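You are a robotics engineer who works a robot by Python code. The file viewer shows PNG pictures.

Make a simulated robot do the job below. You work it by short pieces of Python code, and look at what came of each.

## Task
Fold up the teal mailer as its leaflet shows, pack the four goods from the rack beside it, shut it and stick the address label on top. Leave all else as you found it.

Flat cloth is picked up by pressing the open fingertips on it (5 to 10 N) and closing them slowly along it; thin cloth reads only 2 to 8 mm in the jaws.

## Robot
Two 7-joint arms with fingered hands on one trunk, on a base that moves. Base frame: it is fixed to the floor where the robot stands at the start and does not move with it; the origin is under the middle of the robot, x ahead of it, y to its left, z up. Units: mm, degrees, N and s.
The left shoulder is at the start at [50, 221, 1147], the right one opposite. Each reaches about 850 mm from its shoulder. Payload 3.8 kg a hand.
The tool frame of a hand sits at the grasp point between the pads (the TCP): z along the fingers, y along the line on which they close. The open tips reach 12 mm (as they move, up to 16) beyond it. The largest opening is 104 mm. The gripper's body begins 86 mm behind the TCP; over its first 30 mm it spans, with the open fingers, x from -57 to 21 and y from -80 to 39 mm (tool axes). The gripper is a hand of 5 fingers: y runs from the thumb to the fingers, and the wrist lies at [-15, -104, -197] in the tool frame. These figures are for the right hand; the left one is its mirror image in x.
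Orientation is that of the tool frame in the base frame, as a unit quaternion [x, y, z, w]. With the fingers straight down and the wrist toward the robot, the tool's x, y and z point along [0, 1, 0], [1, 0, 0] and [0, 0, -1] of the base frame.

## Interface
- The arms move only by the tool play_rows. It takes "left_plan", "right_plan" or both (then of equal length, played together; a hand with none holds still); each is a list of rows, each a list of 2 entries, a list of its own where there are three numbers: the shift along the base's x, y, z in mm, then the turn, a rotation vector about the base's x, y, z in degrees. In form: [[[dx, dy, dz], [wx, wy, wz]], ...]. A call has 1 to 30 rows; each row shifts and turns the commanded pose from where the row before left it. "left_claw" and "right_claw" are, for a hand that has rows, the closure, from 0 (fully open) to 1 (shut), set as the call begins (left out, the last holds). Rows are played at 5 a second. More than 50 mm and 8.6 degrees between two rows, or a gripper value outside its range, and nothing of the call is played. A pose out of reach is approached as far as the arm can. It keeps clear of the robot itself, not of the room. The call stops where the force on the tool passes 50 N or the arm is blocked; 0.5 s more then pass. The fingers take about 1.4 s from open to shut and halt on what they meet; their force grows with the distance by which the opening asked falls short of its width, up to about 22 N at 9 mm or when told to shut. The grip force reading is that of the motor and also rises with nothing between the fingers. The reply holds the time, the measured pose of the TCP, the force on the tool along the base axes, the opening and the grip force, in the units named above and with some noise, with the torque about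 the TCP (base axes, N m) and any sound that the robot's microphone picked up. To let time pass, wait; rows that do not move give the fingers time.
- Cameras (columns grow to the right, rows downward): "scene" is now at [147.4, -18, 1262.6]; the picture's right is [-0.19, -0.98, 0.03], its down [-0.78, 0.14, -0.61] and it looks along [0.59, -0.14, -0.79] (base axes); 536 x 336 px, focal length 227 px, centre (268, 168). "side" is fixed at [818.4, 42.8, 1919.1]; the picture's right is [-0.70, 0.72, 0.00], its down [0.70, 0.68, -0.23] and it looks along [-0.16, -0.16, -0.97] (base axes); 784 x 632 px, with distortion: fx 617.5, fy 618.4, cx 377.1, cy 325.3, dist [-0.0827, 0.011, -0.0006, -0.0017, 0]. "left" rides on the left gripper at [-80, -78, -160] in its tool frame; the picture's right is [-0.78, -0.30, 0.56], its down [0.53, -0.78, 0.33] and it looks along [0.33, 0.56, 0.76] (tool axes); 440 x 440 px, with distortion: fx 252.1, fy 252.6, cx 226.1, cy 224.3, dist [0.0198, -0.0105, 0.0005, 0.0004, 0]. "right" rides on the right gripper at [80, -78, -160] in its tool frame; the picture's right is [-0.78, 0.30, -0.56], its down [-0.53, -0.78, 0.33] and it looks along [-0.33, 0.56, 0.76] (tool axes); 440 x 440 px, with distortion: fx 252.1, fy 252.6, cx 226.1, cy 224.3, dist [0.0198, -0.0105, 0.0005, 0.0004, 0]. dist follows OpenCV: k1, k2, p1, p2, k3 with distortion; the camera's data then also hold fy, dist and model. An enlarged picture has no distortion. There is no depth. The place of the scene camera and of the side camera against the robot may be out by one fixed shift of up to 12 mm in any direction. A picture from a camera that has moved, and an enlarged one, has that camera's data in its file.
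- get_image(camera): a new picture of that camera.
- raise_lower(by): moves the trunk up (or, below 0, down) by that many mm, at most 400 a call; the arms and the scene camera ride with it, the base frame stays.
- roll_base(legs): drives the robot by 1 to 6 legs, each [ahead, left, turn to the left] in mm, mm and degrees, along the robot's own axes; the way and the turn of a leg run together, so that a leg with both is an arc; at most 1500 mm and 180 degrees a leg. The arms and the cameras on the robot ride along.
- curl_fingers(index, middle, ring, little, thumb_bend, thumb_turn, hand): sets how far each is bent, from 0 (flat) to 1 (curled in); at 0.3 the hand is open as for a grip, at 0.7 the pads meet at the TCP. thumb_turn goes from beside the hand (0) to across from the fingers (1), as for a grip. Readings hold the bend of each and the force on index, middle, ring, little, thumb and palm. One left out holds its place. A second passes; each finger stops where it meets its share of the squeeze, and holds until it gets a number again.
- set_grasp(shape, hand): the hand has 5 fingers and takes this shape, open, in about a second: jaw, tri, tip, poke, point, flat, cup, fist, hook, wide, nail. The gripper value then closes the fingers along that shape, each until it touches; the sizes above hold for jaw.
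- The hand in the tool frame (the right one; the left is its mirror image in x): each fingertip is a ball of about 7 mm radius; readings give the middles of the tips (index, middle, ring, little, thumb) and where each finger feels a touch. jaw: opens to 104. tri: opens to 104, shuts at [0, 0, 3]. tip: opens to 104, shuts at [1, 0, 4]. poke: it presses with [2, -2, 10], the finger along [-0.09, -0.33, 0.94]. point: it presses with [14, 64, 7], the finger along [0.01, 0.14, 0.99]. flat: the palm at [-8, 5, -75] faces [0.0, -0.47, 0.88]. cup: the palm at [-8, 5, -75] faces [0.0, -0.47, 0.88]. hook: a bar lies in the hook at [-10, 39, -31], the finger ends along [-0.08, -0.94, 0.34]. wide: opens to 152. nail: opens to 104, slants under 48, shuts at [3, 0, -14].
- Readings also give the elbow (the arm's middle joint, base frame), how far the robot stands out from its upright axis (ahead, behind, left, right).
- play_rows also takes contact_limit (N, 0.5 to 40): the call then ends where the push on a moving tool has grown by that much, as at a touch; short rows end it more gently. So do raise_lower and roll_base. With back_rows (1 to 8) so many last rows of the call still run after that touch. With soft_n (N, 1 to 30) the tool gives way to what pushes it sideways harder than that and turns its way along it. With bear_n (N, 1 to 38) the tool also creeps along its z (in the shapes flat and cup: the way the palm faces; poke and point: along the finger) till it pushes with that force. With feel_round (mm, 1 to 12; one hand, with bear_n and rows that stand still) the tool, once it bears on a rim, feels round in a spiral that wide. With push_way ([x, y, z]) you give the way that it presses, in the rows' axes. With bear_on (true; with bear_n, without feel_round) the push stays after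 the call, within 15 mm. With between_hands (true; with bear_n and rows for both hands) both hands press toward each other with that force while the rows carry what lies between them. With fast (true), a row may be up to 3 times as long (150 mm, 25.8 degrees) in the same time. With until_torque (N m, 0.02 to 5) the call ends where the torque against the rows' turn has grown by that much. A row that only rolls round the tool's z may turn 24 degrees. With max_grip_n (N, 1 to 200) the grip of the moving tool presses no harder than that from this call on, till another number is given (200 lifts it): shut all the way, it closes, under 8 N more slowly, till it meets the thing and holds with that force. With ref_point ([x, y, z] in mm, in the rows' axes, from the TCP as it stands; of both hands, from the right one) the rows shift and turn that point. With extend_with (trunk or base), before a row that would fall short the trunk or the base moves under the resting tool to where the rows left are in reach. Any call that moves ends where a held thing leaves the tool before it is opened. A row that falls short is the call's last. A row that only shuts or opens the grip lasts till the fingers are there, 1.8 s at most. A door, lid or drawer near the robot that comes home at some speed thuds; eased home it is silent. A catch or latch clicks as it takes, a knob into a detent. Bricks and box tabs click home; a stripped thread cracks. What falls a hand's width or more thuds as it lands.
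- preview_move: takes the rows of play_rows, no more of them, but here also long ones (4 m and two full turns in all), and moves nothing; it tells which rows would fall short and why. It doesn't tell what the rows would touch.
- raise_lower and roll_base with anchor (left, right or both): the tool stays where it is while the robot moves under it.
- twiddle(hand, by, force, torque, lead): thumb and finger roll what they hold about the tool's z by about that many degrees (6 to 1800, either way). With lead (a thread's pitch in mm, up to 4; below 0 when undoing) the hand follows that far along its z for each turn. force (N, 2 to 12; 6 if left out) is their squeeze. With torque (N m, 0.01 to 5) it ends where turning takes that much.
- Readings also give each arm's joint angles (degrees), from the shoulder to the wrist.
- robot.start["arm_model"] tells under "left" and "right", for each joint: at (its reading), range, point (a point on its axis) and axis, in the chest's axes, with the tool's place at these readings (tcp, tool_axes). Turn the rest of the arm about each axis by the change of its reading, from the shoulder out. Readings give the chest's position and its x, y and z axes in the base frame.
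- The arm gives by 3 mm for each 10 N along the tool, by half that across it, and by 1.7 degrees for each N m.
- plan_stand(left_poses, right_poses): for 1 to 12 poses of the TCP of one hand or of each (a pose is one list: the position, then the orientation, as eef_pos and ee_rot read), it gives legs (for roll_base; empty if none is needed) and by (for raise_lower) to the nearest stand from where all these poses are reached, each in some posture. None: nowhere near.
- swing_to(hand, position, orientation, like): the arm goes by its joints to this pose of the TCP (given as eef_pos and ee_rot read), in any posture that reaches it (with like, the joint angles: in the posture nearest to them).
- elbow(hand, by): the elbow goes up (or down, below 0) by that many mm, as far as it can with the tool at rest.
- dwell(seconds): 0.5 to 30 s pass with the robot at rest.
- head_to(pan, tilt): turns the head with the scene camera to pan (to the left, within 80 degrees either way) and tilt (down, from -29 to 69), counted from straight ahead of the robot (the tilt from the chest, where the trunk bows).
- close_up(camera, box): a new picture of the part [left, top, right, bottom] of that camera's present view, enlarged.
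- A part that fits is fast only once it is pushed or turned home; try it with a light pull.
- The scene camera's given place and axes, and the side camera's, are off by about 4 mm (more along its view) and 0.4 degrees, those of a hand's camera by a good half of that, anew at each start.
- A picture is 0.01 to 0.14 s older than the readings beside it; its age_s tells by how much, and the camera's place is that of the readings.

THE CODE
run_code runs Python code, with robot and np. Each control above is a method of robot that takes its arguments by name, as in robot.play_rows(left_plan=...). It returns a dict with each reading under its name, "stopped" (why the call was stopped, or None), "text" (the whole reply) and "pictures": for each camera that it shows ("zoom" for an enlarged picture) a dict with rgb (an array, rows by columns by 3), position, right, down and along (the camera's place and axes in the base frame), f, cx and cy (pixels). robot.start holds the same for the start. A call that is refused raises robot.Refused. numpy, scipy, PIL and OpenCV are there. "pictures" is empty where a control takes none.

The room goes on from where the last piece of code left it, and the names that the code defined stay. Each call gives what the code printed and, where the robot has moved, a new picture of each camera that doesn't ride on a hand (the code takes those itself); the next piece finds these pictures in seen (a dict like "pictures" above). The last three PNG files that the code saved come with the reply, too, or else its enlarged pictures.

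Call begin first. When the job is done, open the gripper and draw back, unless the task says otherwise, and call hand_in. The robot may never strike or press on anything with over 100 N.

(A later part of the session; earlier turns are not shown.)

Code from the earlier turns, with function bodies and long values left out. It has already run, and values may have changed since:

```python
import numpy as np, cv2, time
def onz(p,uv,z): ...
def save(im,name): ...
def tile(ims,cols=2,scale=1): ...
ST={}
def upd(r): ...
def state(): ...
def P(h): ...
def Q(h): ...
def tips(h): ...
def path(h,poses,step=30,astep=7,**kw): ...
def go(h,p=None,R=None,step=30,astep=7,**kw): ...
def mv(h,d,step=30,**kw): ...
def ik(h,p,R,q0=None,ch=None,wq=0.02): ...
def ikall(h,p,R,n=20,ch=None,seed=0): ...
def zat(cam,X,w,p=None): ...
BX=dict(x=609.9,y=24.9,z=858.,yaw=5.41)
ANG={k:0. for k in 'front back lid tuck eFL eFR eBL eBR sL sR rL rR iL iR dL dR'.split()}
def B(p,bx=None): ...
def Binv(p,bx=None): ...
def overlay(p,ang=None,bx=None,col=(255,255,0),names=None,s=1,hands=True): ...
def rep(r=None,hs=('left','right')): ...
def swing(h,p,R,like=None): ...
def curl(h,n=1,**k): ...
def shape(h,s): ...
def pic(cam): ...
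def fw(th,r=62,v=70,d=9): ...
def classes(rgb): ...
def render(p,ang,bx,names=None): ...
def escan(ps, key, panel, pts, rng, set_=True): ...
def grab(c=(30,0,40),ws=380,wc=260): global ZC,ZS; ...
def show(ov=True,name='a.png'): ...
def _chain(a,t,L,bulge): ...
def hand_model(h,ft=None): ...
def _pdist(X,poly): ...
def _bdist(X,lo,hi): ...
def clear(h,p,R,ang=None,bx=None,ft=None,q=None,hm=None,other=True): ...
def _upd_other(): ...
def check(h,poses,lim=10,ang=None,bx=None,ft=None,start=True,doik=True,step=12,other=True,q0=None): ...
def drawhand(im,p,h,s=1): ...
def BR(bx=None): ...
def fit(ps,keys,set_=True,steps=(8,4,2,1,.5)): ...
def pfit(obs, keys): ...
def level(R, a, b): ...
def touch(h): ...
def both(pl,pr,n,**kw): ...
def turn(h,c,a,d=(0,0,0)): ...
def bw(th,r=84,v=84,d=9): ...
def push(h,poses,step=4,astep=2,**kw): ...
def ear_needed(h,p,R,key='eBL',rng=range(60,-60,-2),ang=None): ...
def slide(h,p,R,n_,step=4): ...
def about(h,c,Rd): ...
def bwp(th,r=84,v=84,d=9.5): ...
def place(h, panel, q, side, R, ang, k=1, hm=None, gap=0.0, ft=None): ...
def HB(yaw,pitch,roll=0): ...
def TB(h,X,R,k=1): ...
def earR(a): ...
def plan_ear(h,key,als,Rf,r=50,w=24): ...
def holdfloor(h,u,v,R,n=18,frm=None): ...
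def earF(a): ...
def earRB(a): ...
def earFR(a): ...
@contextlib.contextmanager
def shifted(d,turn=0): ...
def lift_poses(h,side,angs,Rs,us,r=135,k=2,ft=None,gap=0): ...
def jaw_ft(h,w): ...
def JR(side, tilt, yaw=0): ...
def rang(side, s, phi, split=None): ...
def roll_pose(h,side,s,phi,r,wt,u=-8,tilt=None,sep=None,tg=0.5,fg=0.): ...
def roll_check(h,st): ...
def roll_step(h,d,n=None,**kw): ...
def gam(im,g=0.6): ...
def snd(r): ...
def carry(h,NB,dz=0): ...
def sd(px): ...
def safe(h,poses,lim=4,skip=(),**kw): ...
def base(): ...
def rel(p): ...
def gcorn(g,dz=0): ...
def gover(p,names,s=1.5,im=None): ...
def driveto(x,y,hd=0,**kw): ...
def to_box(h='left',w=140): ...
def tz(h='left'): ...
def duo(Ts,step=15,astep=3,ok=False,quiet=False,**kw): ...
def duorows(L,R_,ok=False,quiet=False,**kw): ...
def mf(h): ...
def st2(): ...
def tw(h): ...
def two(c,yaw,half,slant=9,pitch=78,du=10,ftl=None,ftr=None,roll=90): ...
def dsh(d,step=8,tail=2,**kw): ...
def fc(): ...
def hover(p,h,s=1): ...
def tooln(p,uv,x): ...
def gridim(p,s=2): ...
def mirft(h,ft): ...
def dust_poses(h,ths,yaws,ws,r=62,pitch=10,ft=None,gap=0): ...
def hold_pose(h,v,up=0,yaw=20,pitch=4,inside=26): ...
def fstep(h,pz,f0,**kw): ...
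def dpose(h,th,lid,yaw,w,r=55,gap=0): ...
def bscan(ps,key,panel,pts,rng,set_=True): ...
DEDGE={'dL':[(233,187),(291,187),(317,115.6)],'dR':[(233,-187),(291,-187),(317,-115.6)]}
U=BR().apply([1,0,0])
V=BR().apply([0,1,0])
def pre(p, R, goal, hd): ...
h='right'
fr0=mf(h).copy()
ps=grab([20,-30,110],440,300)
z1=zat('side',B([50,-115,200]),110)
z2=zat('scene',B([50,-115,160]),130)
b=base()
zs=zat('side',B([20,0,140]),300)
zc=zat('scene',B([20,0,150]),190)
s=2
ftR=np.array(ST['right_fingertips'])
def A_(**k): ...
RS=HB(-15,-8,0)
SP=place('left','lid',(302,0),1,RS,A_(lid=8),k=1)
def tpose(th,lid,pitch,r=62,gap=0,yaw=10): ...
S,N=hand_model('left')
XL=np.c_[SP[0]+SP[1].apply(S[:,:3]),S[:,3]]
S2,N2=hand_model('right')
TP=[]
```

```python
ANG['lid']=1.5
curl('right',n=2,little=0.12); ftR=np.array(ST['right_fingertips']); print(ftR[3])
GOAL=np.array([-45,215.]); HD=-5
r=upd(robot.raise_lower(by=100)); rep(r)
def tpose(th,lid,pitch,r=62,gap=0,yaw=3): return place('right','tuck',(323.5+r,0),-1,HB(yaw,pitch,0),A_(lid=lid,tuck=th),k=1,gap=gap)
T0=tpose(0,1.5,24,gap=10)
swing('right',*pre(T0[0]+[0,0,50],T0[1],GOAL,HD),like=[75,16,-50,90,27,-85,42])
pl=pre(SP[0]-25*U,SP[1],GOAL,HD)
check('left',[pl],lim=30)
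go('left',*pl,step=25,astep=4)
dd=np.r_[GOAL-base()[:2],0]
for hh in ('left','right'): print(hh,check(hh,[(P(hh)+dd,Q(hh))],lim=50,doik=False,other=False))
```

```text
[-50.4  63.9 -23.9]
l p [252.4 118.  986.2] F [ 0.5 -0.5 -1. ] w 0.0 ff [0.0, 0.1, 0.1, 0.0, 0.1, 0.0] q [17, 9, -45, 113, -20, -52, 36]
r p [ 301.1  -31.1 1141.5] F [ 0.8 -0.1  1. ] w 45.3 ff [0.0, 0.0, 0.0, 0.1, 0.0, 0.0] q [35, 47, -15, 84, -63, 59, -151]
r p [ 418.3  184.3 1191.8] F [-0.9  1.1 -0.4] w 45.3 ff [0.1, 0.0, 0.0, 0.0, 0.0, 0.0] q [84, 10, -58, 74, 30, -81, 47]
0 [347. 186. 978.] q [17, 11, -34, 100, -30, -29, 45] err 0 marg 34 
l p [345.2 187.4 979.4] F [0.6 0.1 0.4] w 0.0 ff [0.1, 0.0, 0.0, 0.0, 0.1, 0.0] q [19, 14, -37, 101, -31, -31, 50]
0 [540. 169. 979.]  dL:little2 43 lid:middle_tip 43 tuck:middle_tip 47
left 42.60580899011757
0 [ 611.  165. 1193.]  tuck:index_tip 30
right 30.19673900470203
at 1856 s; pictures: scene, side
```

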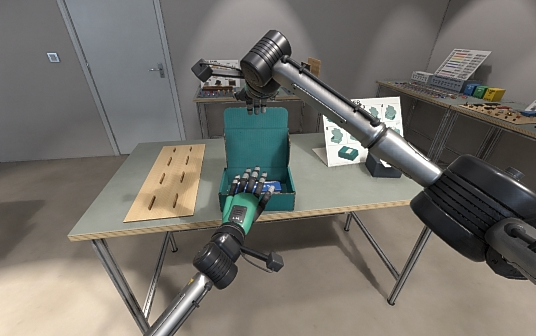

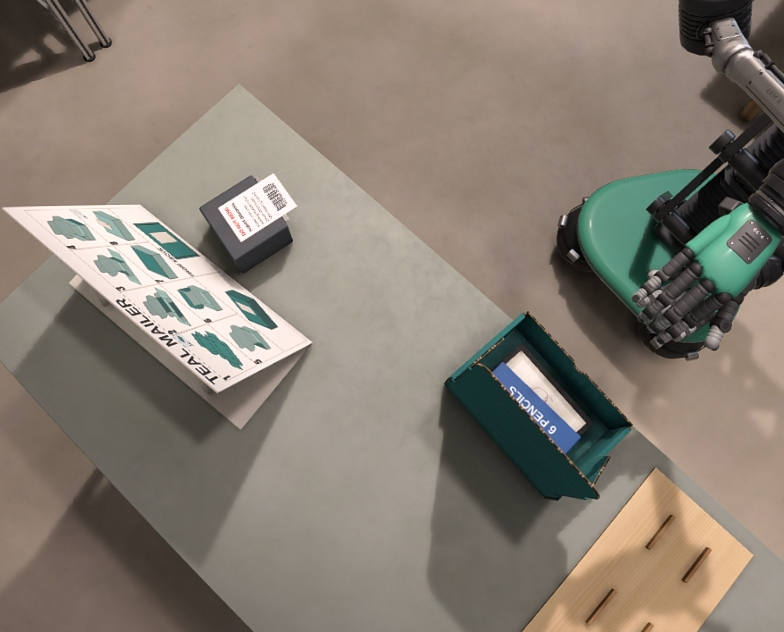

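```python
driveto(*GOAL,HD)
upd(robot.head_to(pan=0,tilt=33))
SP=place('left','lid',(305,0),1,RS,A_(lid=9),k=1)
safe('left',[SP],lim=5,step=10)
safe('right',[(T0[0]+[0,0,45],T0[1]),T0],lim=5,step=10)
ps=grab([20,0,170],440,300); show(True,'a.png')
print(Binv(tips('left')).round(),Binv(tips('right')).round())
save(tile([pic('left'),pic('right')],2,1.5),'b.png')
```

```text
base [-54.1 216.5  -4.7]
0 [564. 165. 980.]  
l p [564.6 163.4 980.4] F [0.8 0.3 0.9] w 0.0 ff [0.1, 0.0, 0.0, 0.0, 0.0, 0.0] q [24, 11, -36, 94, -30, -29, 49]
0 [ 611.  165. 1188.]  
1 [ 611.  165. 1143.]  
r p [ 611.4  164.9 1141.2] F [0.4 0.1 0.7] w 45.3 ff [0.1, 0.1, 0.1, 0.0, 0.1, 0.0] q [79, 12, -59, 75, 27, -77, 49]
[[ 42. -21. 212.]
 [ 58.  -2. 220.]
 [ 54.  21. 218.]
 [ 37.  50. 209.]
 [ -8. -40. 202.]] [[101.  17. 301.]
 [102.   0. 302.]
 [102. -18. 305.]
 [109. -41. 336.]
 [ 85.  50. 349.]]
at 1861 s; pictures: scene, side, a.png, b.png
```

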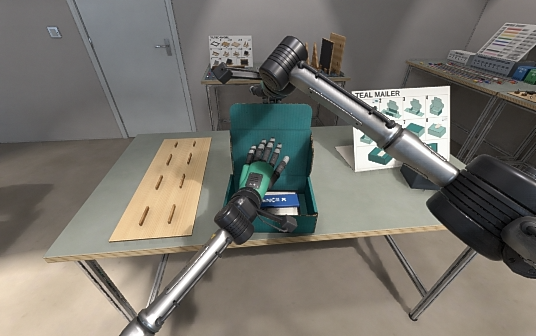

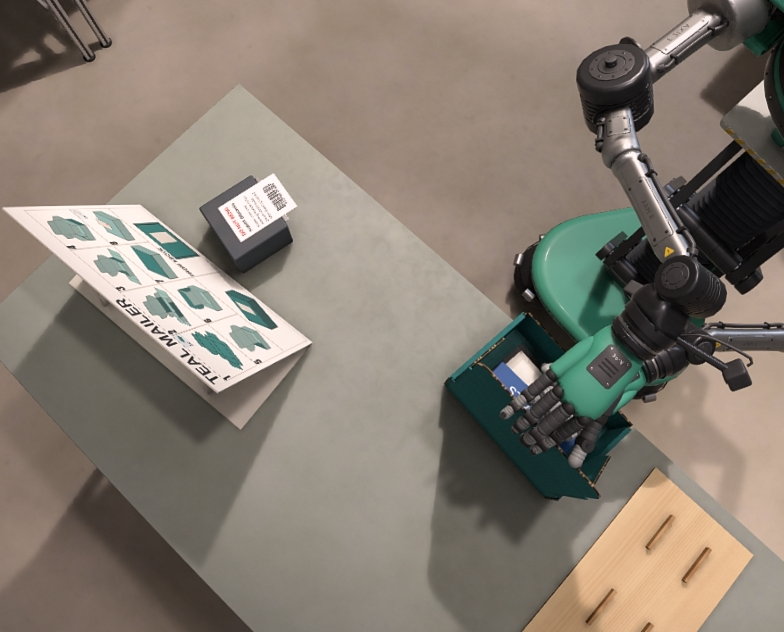

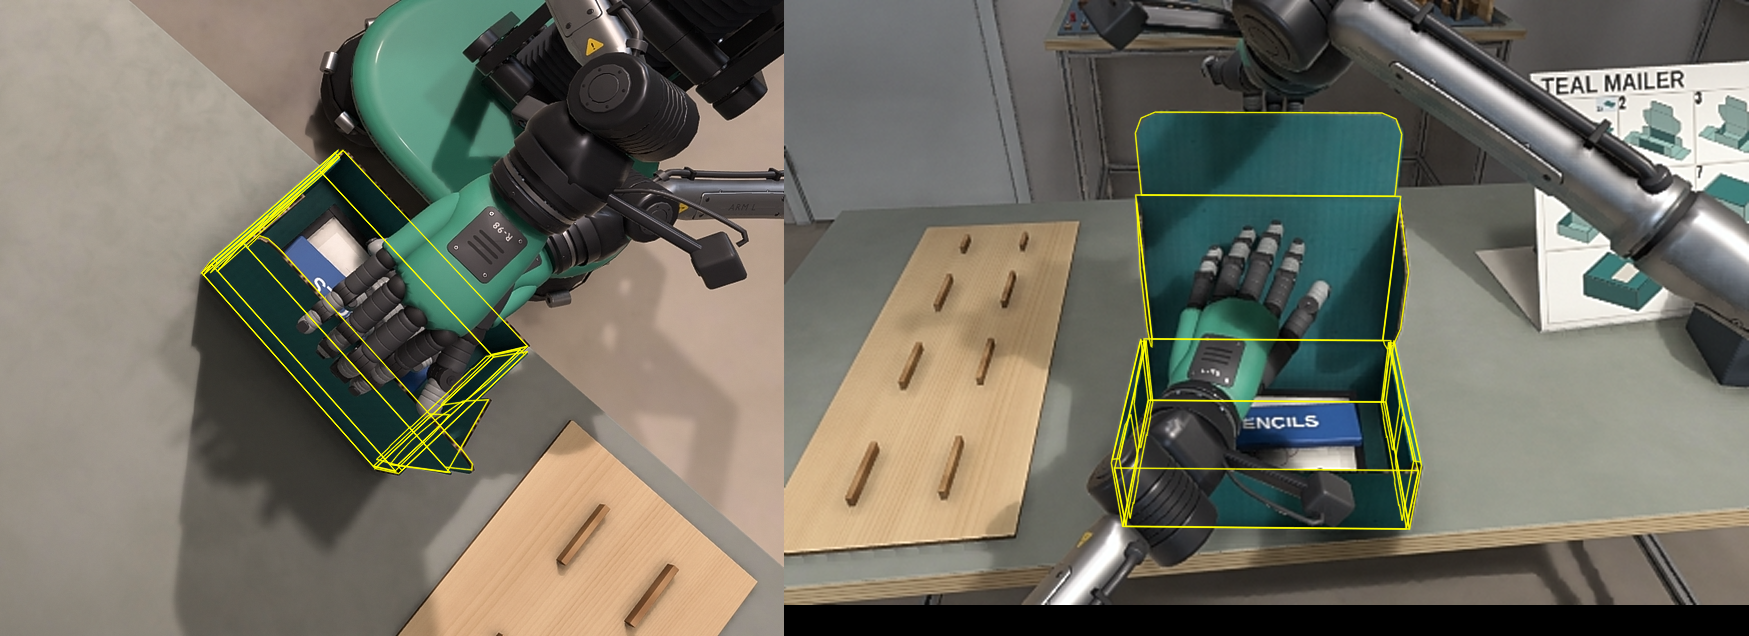

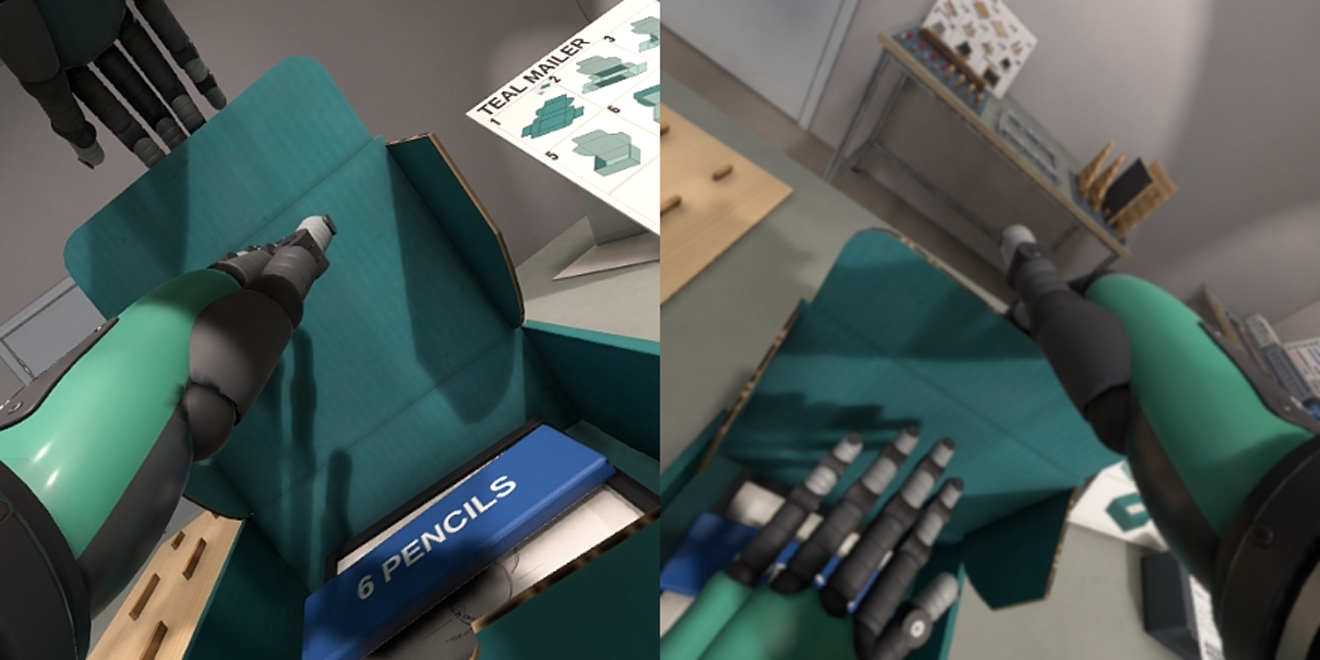

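```python
h='right'; state(); fr0=mf('right').copy(); fl0=mf('left').copy()
def fstep2(pz,**kw):
    r=push('right',[pz],**kw); state()
    print('FR',BR().inv().apply(mf('right')-fr0),'FL',BR().inv().apply(mf('left')-fl0),'R',{k:v for (k,v),f in zip(touch('right').items(),range(9))},'L',touch('left'))
for th,lid,pt in ((0,1.5,24),(2,6,24),(6,9,24),(18,9,22),(32,9,20),(46,9,17),(60,9,14)):
    print(th,end=' '); fstep2(tpose(th,lid,pt),step=3)
ANG.update(lid=9,tuck=60)
ps=grab([20,0,170],440,300); fit(ps,['x','y','yaw','lid','tuck'],set_=False); show(True,'a.png')
```

```text
0 FR [ 0.2 -0.  -0.1] FL [-0.1  0.2  0.6] R {'ix': [100.0, 22.0, 301.0]} L {'ix': [13.0, -13.0, 207.0]}
2 FR [0.5 0.2 0.3] FL [-0.3  0.   0.5] R {'ix': [55.0, 16.0, 312.0]} L {'mid': [65.0, 1.0, 227.0]}
6 FR [ 1.1 -0.1  0.8] FL [-0.9 -0.   0.4] R {'mid': [52.0, -1.0, 302.0]} L {'mid': [63.0, 0.0, 225.0]}
18 FR [ 4.  -0.1  1.6] FL [-5.   0.4 -0.4] R {'mid': [39.0, -2.0, 297.0]} L {'mid': [61.0, 1.0, 227.0]}
32 FR [ 4.3 -0.6  1.1] FL [-4.7  0.4 -1.4] R {'mid': [22.0, 1.0, 291.0], 'ring': [20.0, -18.0, 294.0]} L {'mid': [62.0, 0.0, 224.0]}
46 FR [ 2.5 -0.7  3. ] FL [-3.  -0.3 -1.7] R {'mid': [16.0, -1.0, 282.0]} L {'mid': [61.0, 0.0, 226.0]}
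60 FR [ 2.4 -1.9  2.7] FL [-3.2  0.4 -0.8] R {'mid': [5.0, 3.0, 267.0]} L {'mid': [61.0, 1.0, 227.0]}
fit x=580.6 y=161.6 yaw=-6.2 lid=16.0 tuck=62.5
at 1877 s; pictures: scene, side, a.png
```

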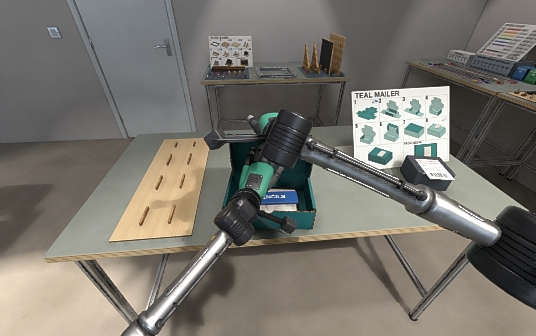

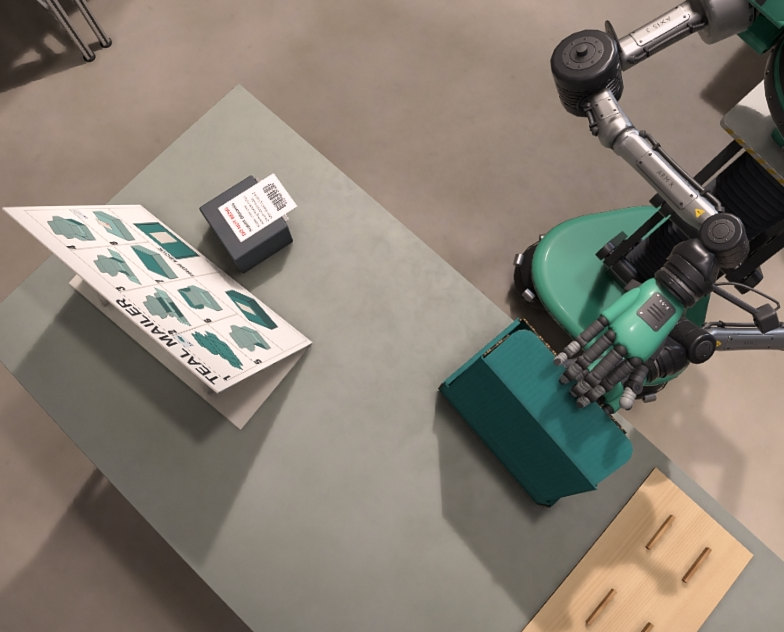

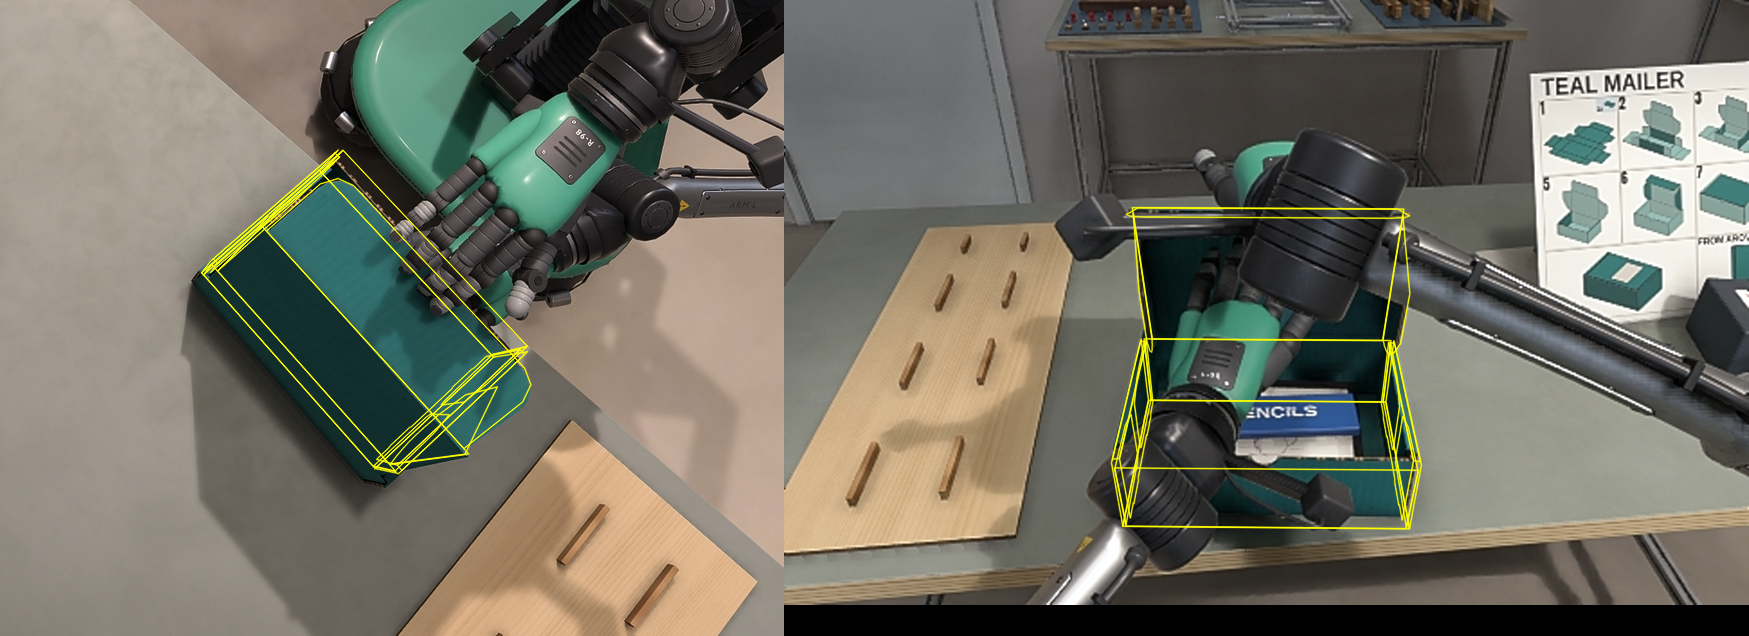

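```python
fit(ps,['x','y','yaw','lid','tuck']); U=BR().apply([1,0,0]); V=BR().apply([0,1,0])
escan([ps[0]],'lid','lid',[(323.5,-110),(323.5,110)],(8,24)); escan([ps[0]],'tuck','tuck',[(330,-110.5),(380,-110),(393,-104),(398,-92),(398,-60)],(40,75))
l_=ANG['lid']; t_=ANG['tuck']
print('now',Binv(P('right')).round(),Binv(tpose(t_,l_,14)[0]).round())
fstep2(tpose(t_+12,l_,12),step=3)
RS=HB(-15,-8,0)
SP2=place('left','lid',(283,0),1,RS,A_(lid=l_),k=1)
print({k:(round(v[0]),v[1]) for k,v in clear('left',*SP2,A_(lid=l_,tuck=97),other=False).items() if v[0]<25})
push('left',[SP2],step=3)
ANG['tuck']=t_+12
ps=grab([20,0,170],440,300); fit(ps,['x','y','yaw','lid','tuck'],set_=False); show(True,'a.png')
```

```text
fit x=580.6 y=161.6 yaw=-6.2 lid=16.0 tuck=62.5
lid edge fit 15.5 per camera [15.5] [149.9]
tuck edge fit 50.5 per camera [50.5] [150.]
now [-62.   6. 250.] [-60.   6. 249.]
FR [0.6 0.5 2.7] FL [-1.9  0.4 -0.6] R {'mid': [-16.0, -0.0, 255.0], 'ring': [-17.0, -20.0, 256.0]} L {'mid': [45.0, -1.0, 227.0]}
{'lid': (0, 'middle_tip'), 'tuck': (5, 'middle1')}
fit x=580.6 y=161.1 yaw=-6.0 lid=13.5 tuck=60.5
at 1882 s; pictures: scene, side, a.png
```

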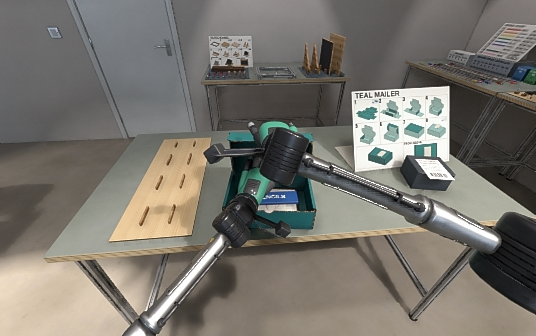

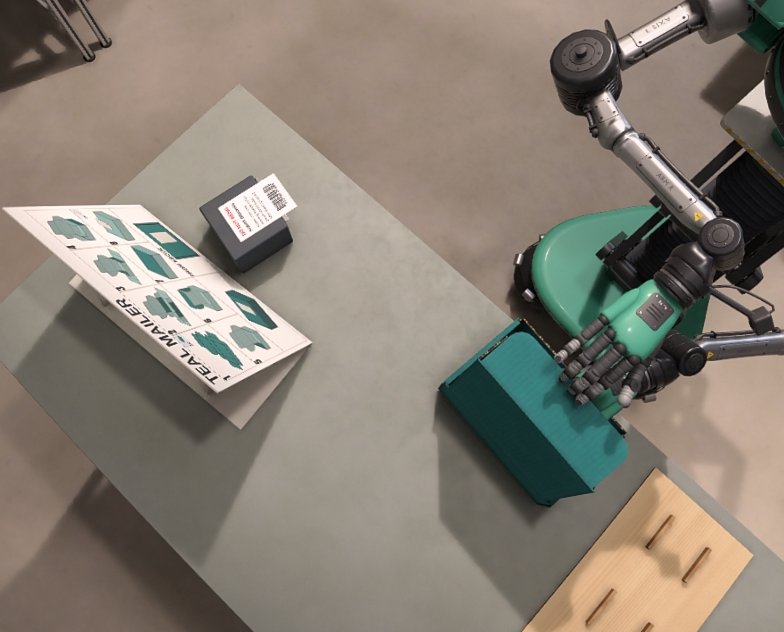

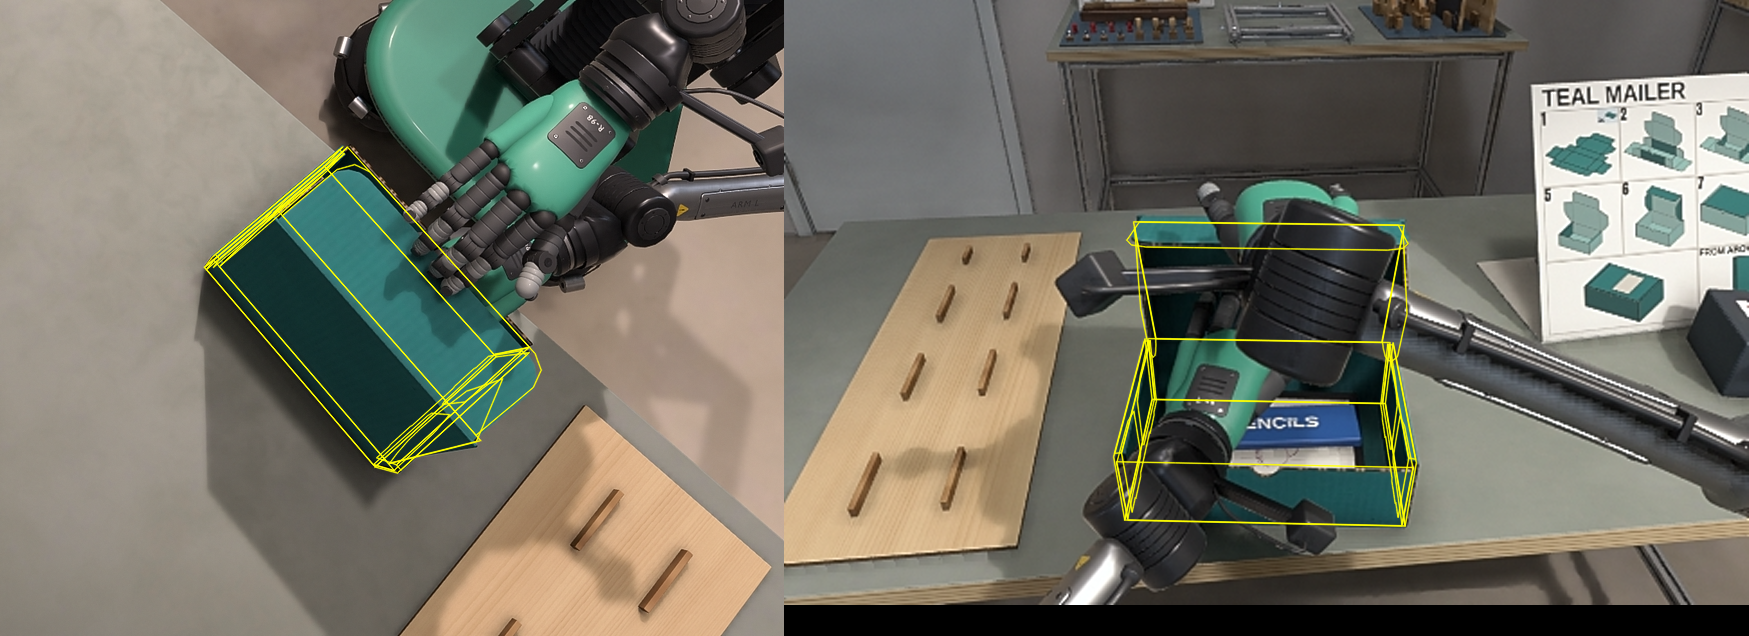

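```python
BX.update(x=578.,y=161.5,yaw=-6.1)
escan([ps[0]],'lid','lid',[(323.5,-110),(323.5,110)],(8,24)); l_=ANG['lid']
for th,pt,r_ in ((66,12,60),(76,10,58),(86,8,56),(94,6,56)):
    print(th,end=' '); fstep2(tpose(th,l_,pt,r=r_),step=3)
ANG['tuck']=94
ps=grab([20,0,170],440,300); escan([ps[0]],'lid','lid',[(323.5,-110),(323.5,110)],(4,24)); show(True,'a.png')
save(tile([overlay(pic('left'),s=1.5),overlay(pic('right'),s=1.5)],2),'b.png')
```

```text
lid edge fit 12.5 per camera [12.5] [150.]
66 FR [0.2 1.5 2.4] FL [-0.6 -0.1  0.5] R {'mid': [-5.0, -4.0, 257.0], 'ring': [-6.0, -18.0, 257.0]} L {'mid': [59.0, 2.0, 200.0]}
76 FR [0.5 1.7 2.8] FL [-1.5 -0.2  0.1] R {'mid': [-5.0, -4.0, 241.0]} L {'mid': [58.0, 3.0, 202.0]}
86 FR [-0.8 -0.9  2.8] FL [ 0.2 -0.   0.6] R {'mid': [0.0, 7.0, 235.0]} L {'mid': [57.0, 3.0, 201.0]}
94 FR [-0.4  0.4  2.3] FL [-0.3 -0.   0.2] R {'mid': [0.0, -6.0, 230.0]} L {'mid': [59.0, 1.0, 199.0]}
lid edge fit 10.0 per camera [10.] [150.]
at 1890 s; pictures: scene, side, a.png, b.png
```

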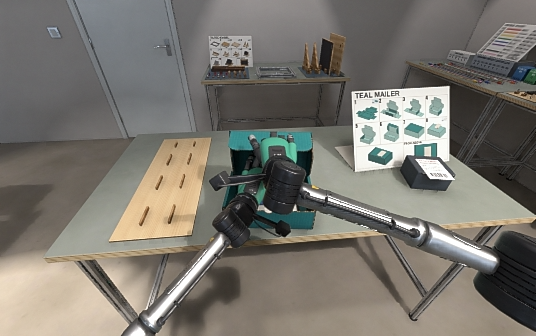

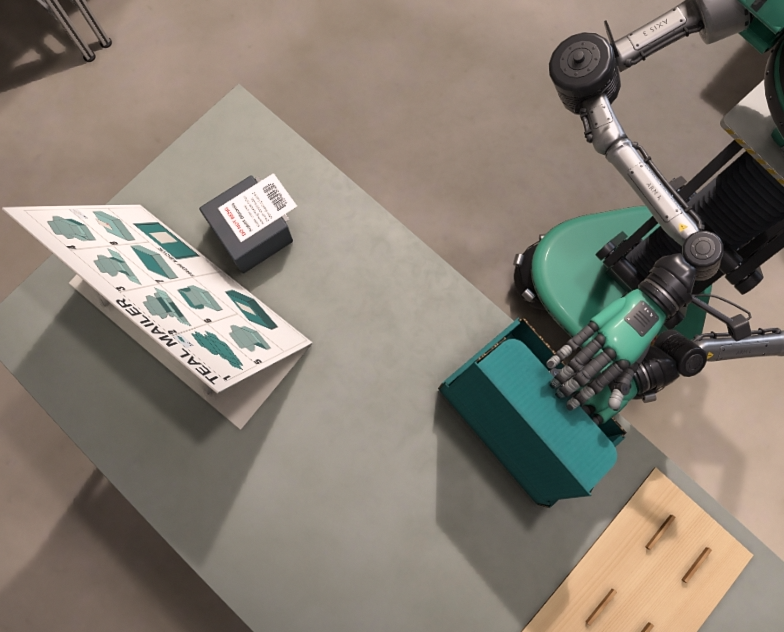

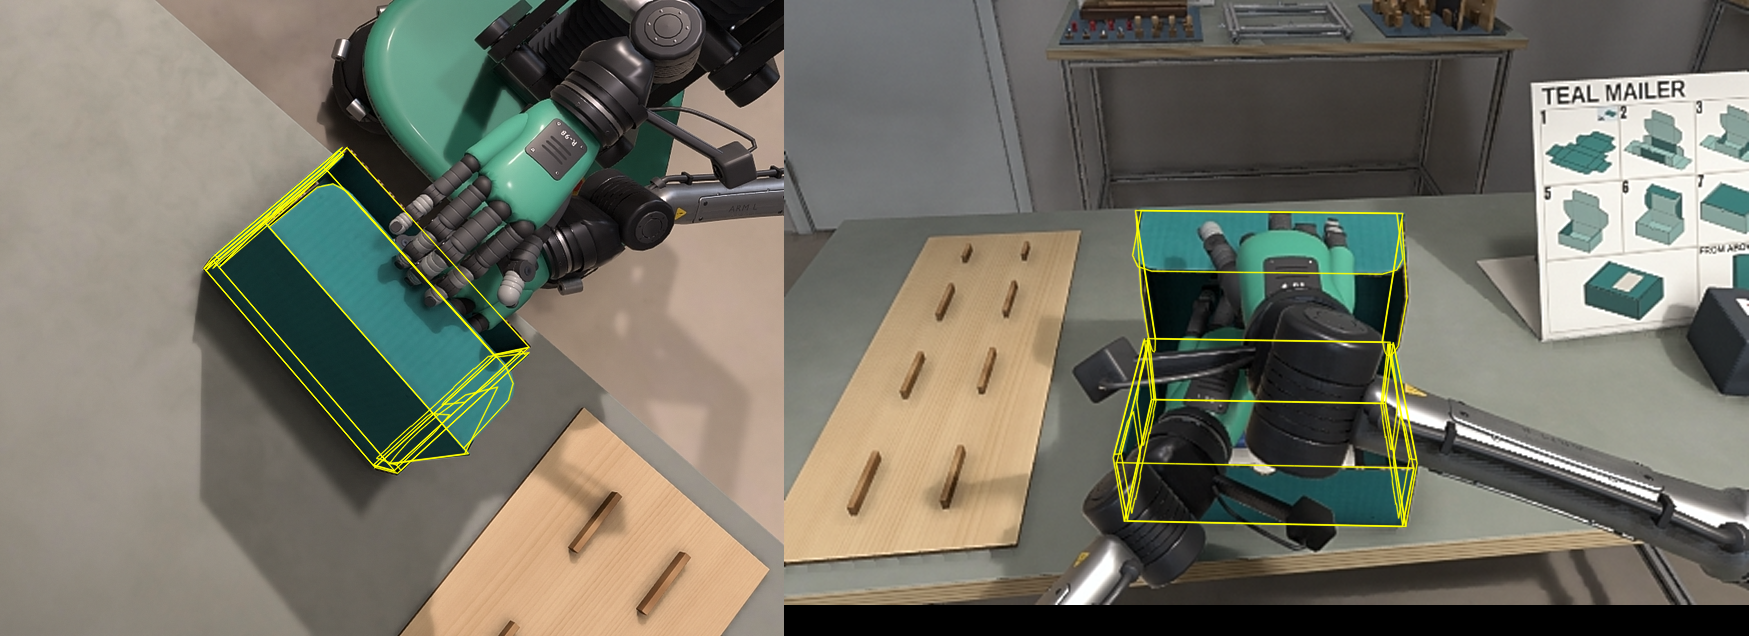

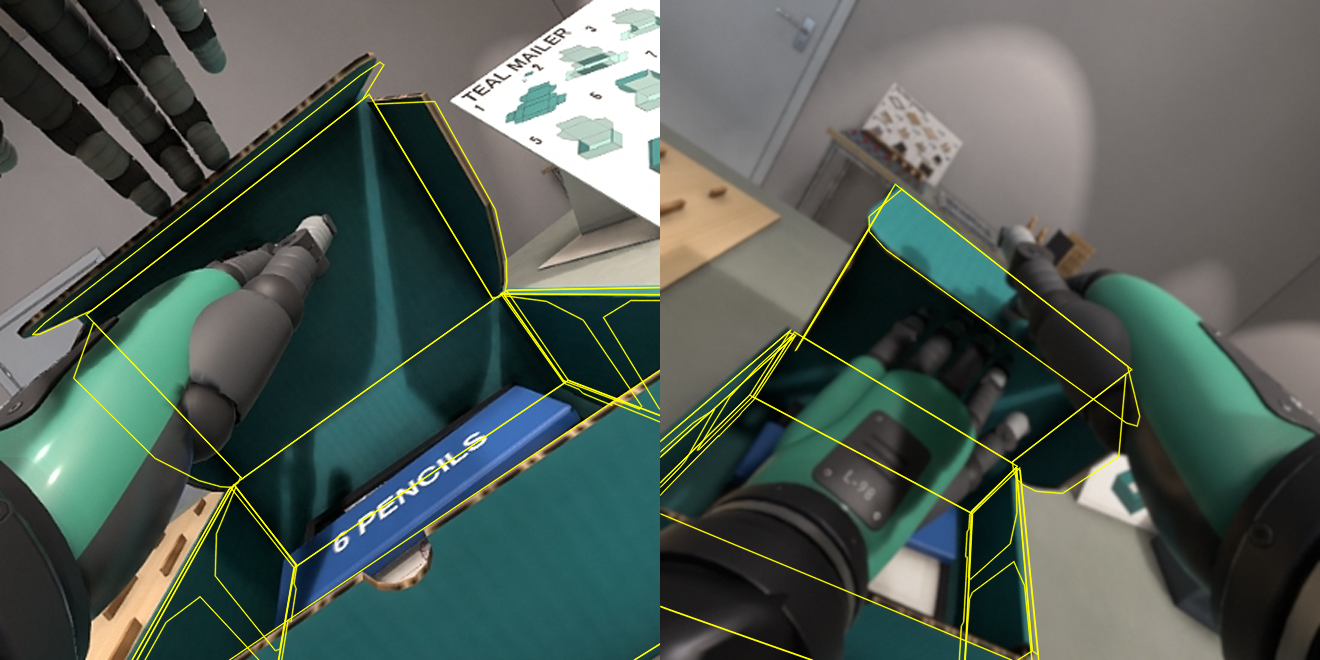

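```python
path('right',[tpose(75,9,10,r=56),tpose(55,7,14,r=56,gap=15)],step=5)
mv('right',[0,0,30],step=10,quiet=True)
mv('left',-U*30+[0,0,-20],step=8,quiet=True)
robot.dwell(seconds=2)
ps=grab([20,0,170],440,300); escan([ps[0]],'lid','lid',[(323.5,-110),(323.5,110)],(0,24)); Lc=pic('left')
escan([ps[0],Lc],'tuck','tuck',[(330,-110.5),(380,-110),(393,-104),(398,-92),(398,-60)],(40,85)); show(True,'a.png')
save(tile([overlay(Lc,s=1.5),overlay(pic('right'),s=1.5)],2),'b.png')
old=dict(BX); old.update(x=563.6,y=161.6,yaw=-5.3)
for nm,uv,w_ in (('tin FL',(978,772),44),('tin FR',(575,387),44),('frame FL',(1044,704),30),('frame FR',(671,292),30)):
    print(nm,Binv(onz(zs,[np.array(uv)/2],852+w_),old))
```

```text
r p [ 557.2  171.9 1115.4] F [-0.1 -0.9  0.1] w 42.3 ff [0.0, 0.0, 0.0, 0.1, 0.1, 0.0] q [70, 21, -64, 98, 13, -80, 63]
lid edge fit 5.0 per camera [5.] [149.9]
tuck edge fit 62.5 per camera [69.5 58.5] [150.   97.9]
tin FL [[-22.1  89.   44. ]]
tin FR [[ -9.6 -87.2  44. ]]
frame FL [[-58.  90.  30.]]
frame FR [[-60.4 -89.7  30. ]]
at 1898 s; pictures: scene, side, a.png, b.png
```

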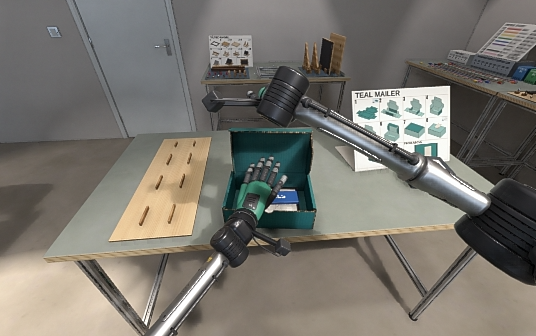

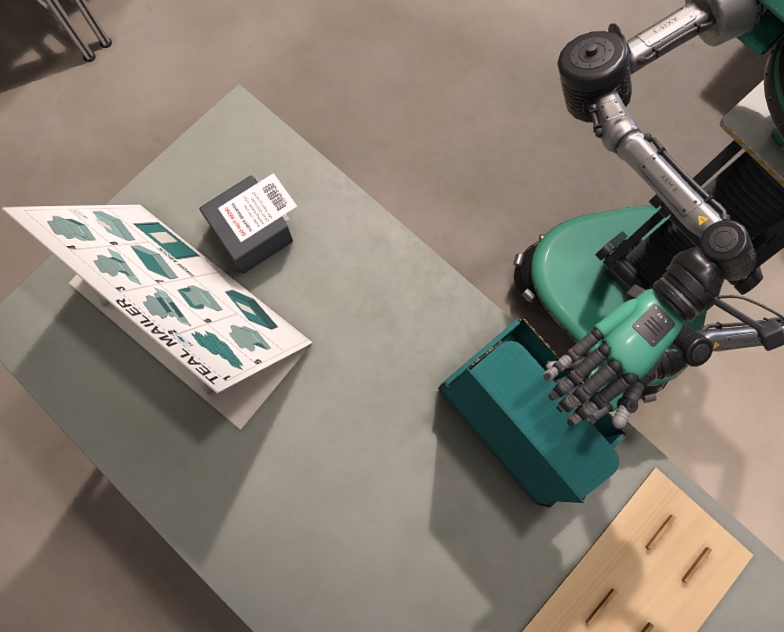

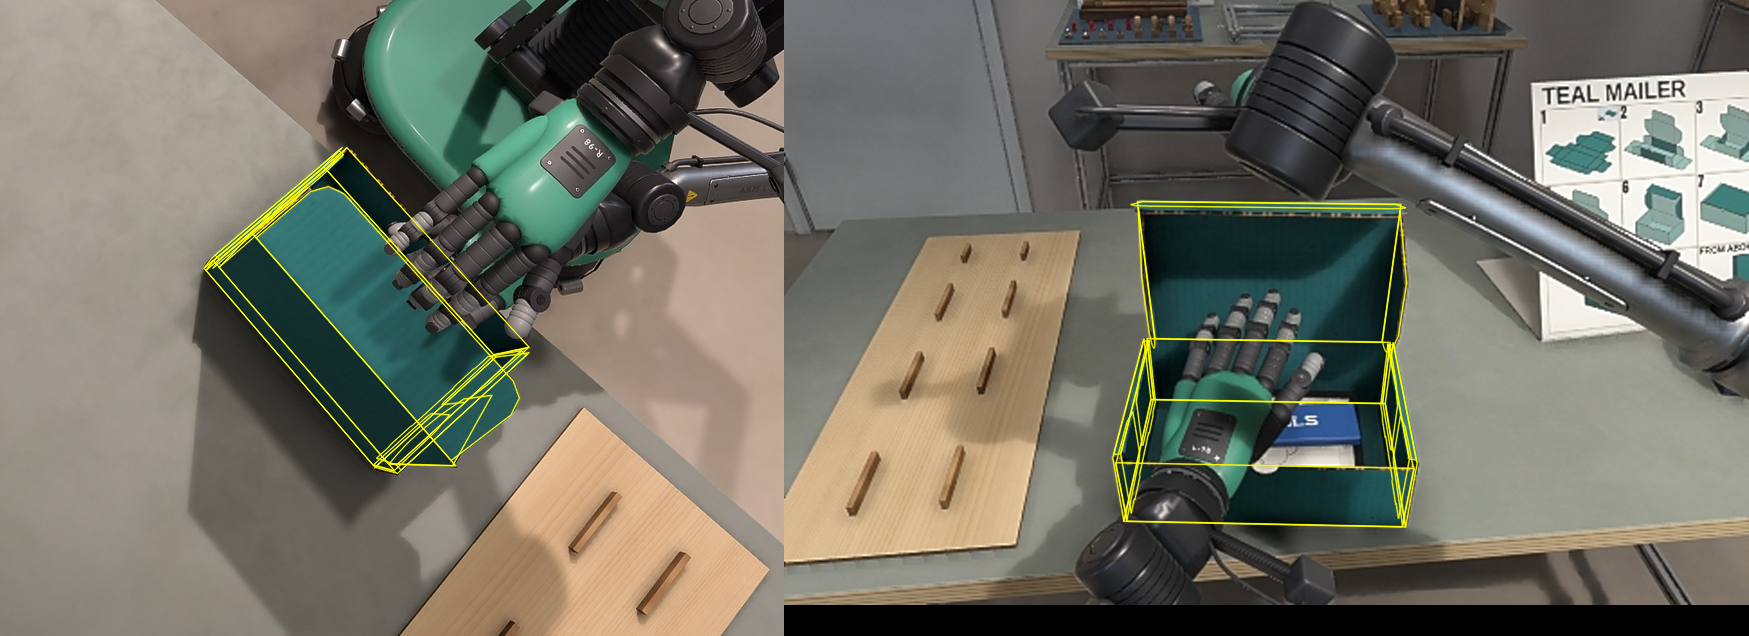

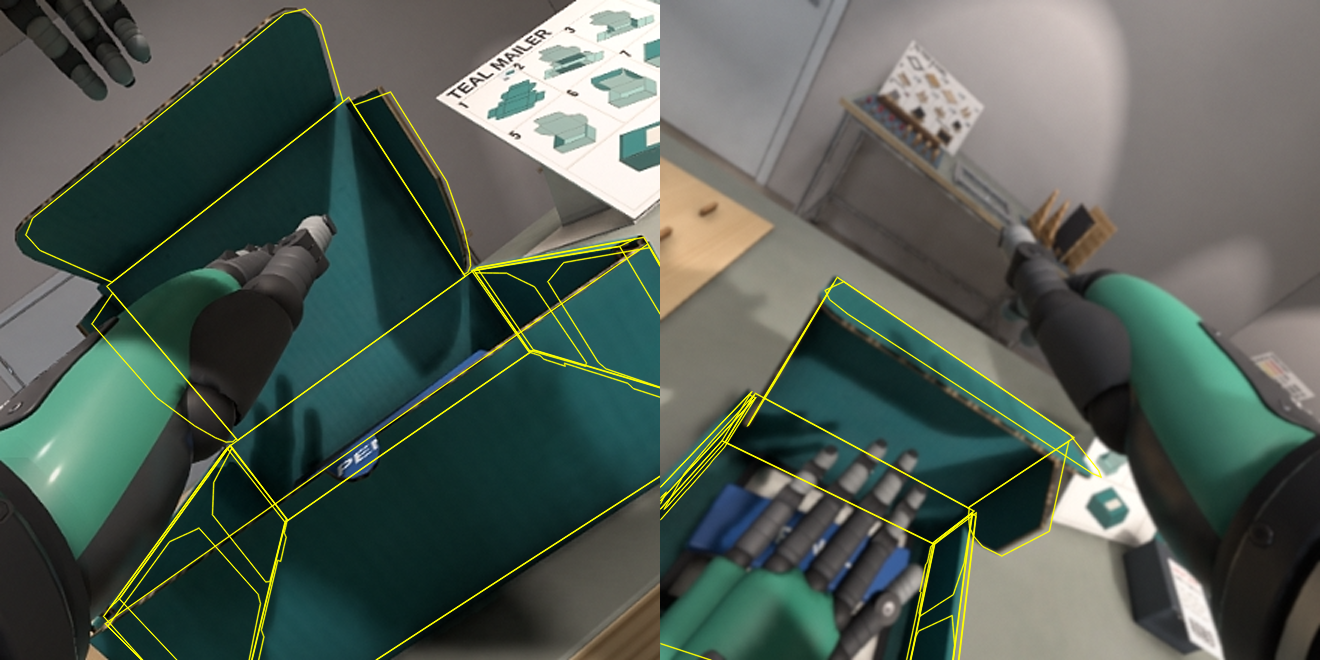

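```python
ANG['tuck']=67
zc=zat('scene',B([30,0,160]),130)
bscan([zc],'dL','dL',DEDGE['dL'][:2],(92,110),set_=False); bscan([zc],'dR','dR',DEDGE['dR'][:2],(80,100),set_=False)
save(tile([cv2.resize(gam(zc['rgb']),None,fx=1.8,fy=1.8),overlay(zc,s=1.8)],2),'a.png')
RN=HB(18,-3,0)
def npose(th,gap=0): return place('left','dL',(255,115.6+52),1,RN,A_(dL=th),k=2,gap=gap)
for th in (99,91):
    p,R=npose(th); print(Binv(p).round(),{k:(round(v[0]),v[1]) for k,v in clear('left',p,R,A_(dL=th),other=False).items() if v[0]<25}, Binv(p+R.apply(ST['left_fingertips'])).round().tolist())
p0=npose(99,gap=12)
check('left',[p0],lim=25)
```

```text
dL brown fit 101.5 per camera [101.5] [28.2]
dR brown fit 90.5 per camera [90.5] [38.]
[-14.  52.  83.] {'dL': (0, 'ring_tip')} [[41.0, 57.0, 162.0], [43.0, 81.0, 171.0], [28.0, 100.0, 169.0], [-3.0, 114.0, 162.0], [7.0, 15.0, 156.0]]
[-16.  59.  83.] {'dL': (0, 'ring_tip')} [[39.0, 64.0, 162.0], [41.0, 89.0, 170.0], [26.0, 107.0, 169.0], [-4.0, 122.0, 162.0], [5.0, 22.0, 156.0]]
0 [571. 186. 936.] q [23, -9, -34, 78, -67, -55, 71] err 0 marg 14 dL:little_tip 12 lid:middle_tip 23
at 1898 s; pictures: a.png
```

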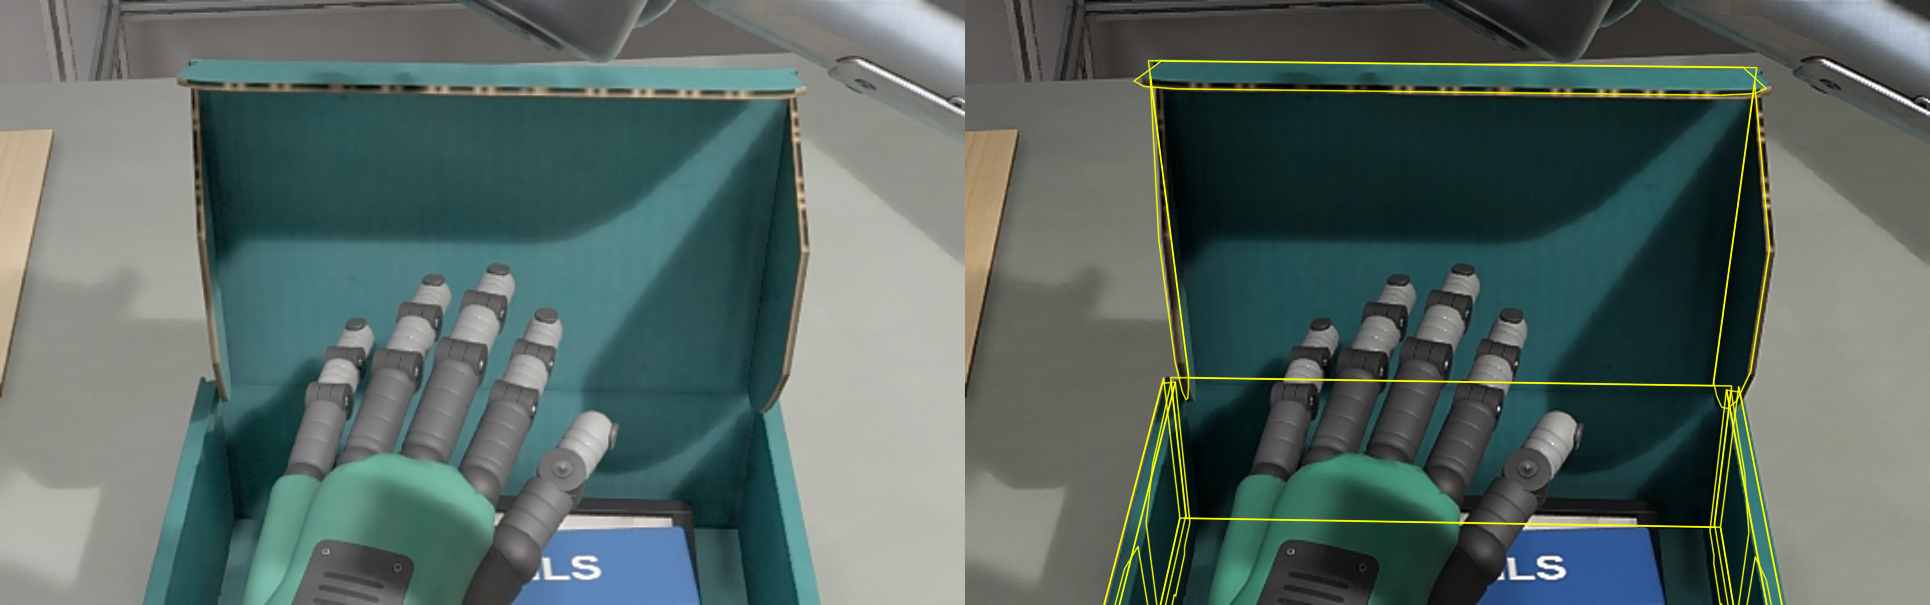

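```python
RN=HB(6,-3,0)
def npose(th,gap=0): return place('left','dL',(255,115.6+56),1,RN,A_(dL=th),k=3,gap=gap)
ANG['dL']=100
for th in (100,91):
    p,R=npose(th); print(Binv(p).round(),{k:(round(v[0]),v[1]) for k,v in clear('left',p,R,A_(dL=th),other=False).items() if v[0]<25}, Binv(p+R.apply(ST['left_fingertips'])).round().tolist())
p0=npose(100,gap=10)
check('left',[p0],lim=25)
safe('left',[p0],lim=6,step=10,astep=3)
state(); fl0=mf('left').copy()
push('left',[npose(100),npose(93)],step=2); state(); print(BR().inv().apply(mf('left')-fl0),ST['left_finger forces'],touch('left'))
zc=zat('scene',B([30,0,160]),130); bscan([zc],'dL','dL',DEDGE['dL'][:2],(88,110),set_=False)
push('left',[p0],step=3); robot.dwell(seconds=1)
zc2=zat('scene',B([30,0,160]),130); bscan([zc2],'dL','dL',DEDGE['dL'][:2],(88,110))
save(tile([cv2.resize(gam(zc['rgb']),None,fx=1.8,fy=1.8),overlay(zc2,s=1.8)],2),'a.png')
```

```text
[-0. 39. 90.] {'lid': (8, 'middle_tip'), 'dL': (0, 'little2')} [[54.0, 33.0, 169.0], [62.0, 56.0, 177.0], [51.0, 77.0, 175.0], [24.0, 98.0, 169.0], [13.0, -2.0, 163.0]]
[-2. 49. 90.] {'lid': (10, 'middle_tip'), 'dL': (0, 'little_tip')} [[52.0, 42.0, 169.0], [60.0, 65.0, 177.0], [48.0, 87.0, 175.0], [22.0, 107.0, 168.0], [10.0, 8.0, 163.0]]
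0 [583. 191. 942.] q [21, -4, -29, 85, -55, -40, 59] err 0 marg 19 dL:little2 10 lid:middle_tip 6
0 [583. 191. 942.]  lid:middle_tip 6
l p [582.5 194.4 943.3] F [ 0.2 -0.2 -0.8] w 0.0 ff [0.0, 0.0, 0.1, 0.0, 0.1, 0.0] q [26, 5, -40, 85, -49, -48, 67]
[-0.1  0.1 -0.1] [0.0, 0.1, 0.0, 0.1, 0.1, 0.1] {'mid': [67.0, 67.0, 181.0]}
dL brown fit 98.0 per camera [98.] [21.1]
dL brown fit 98.0 per camera [98.] [27.2]
at 1907 s; pictures: scene, side, a.png
```

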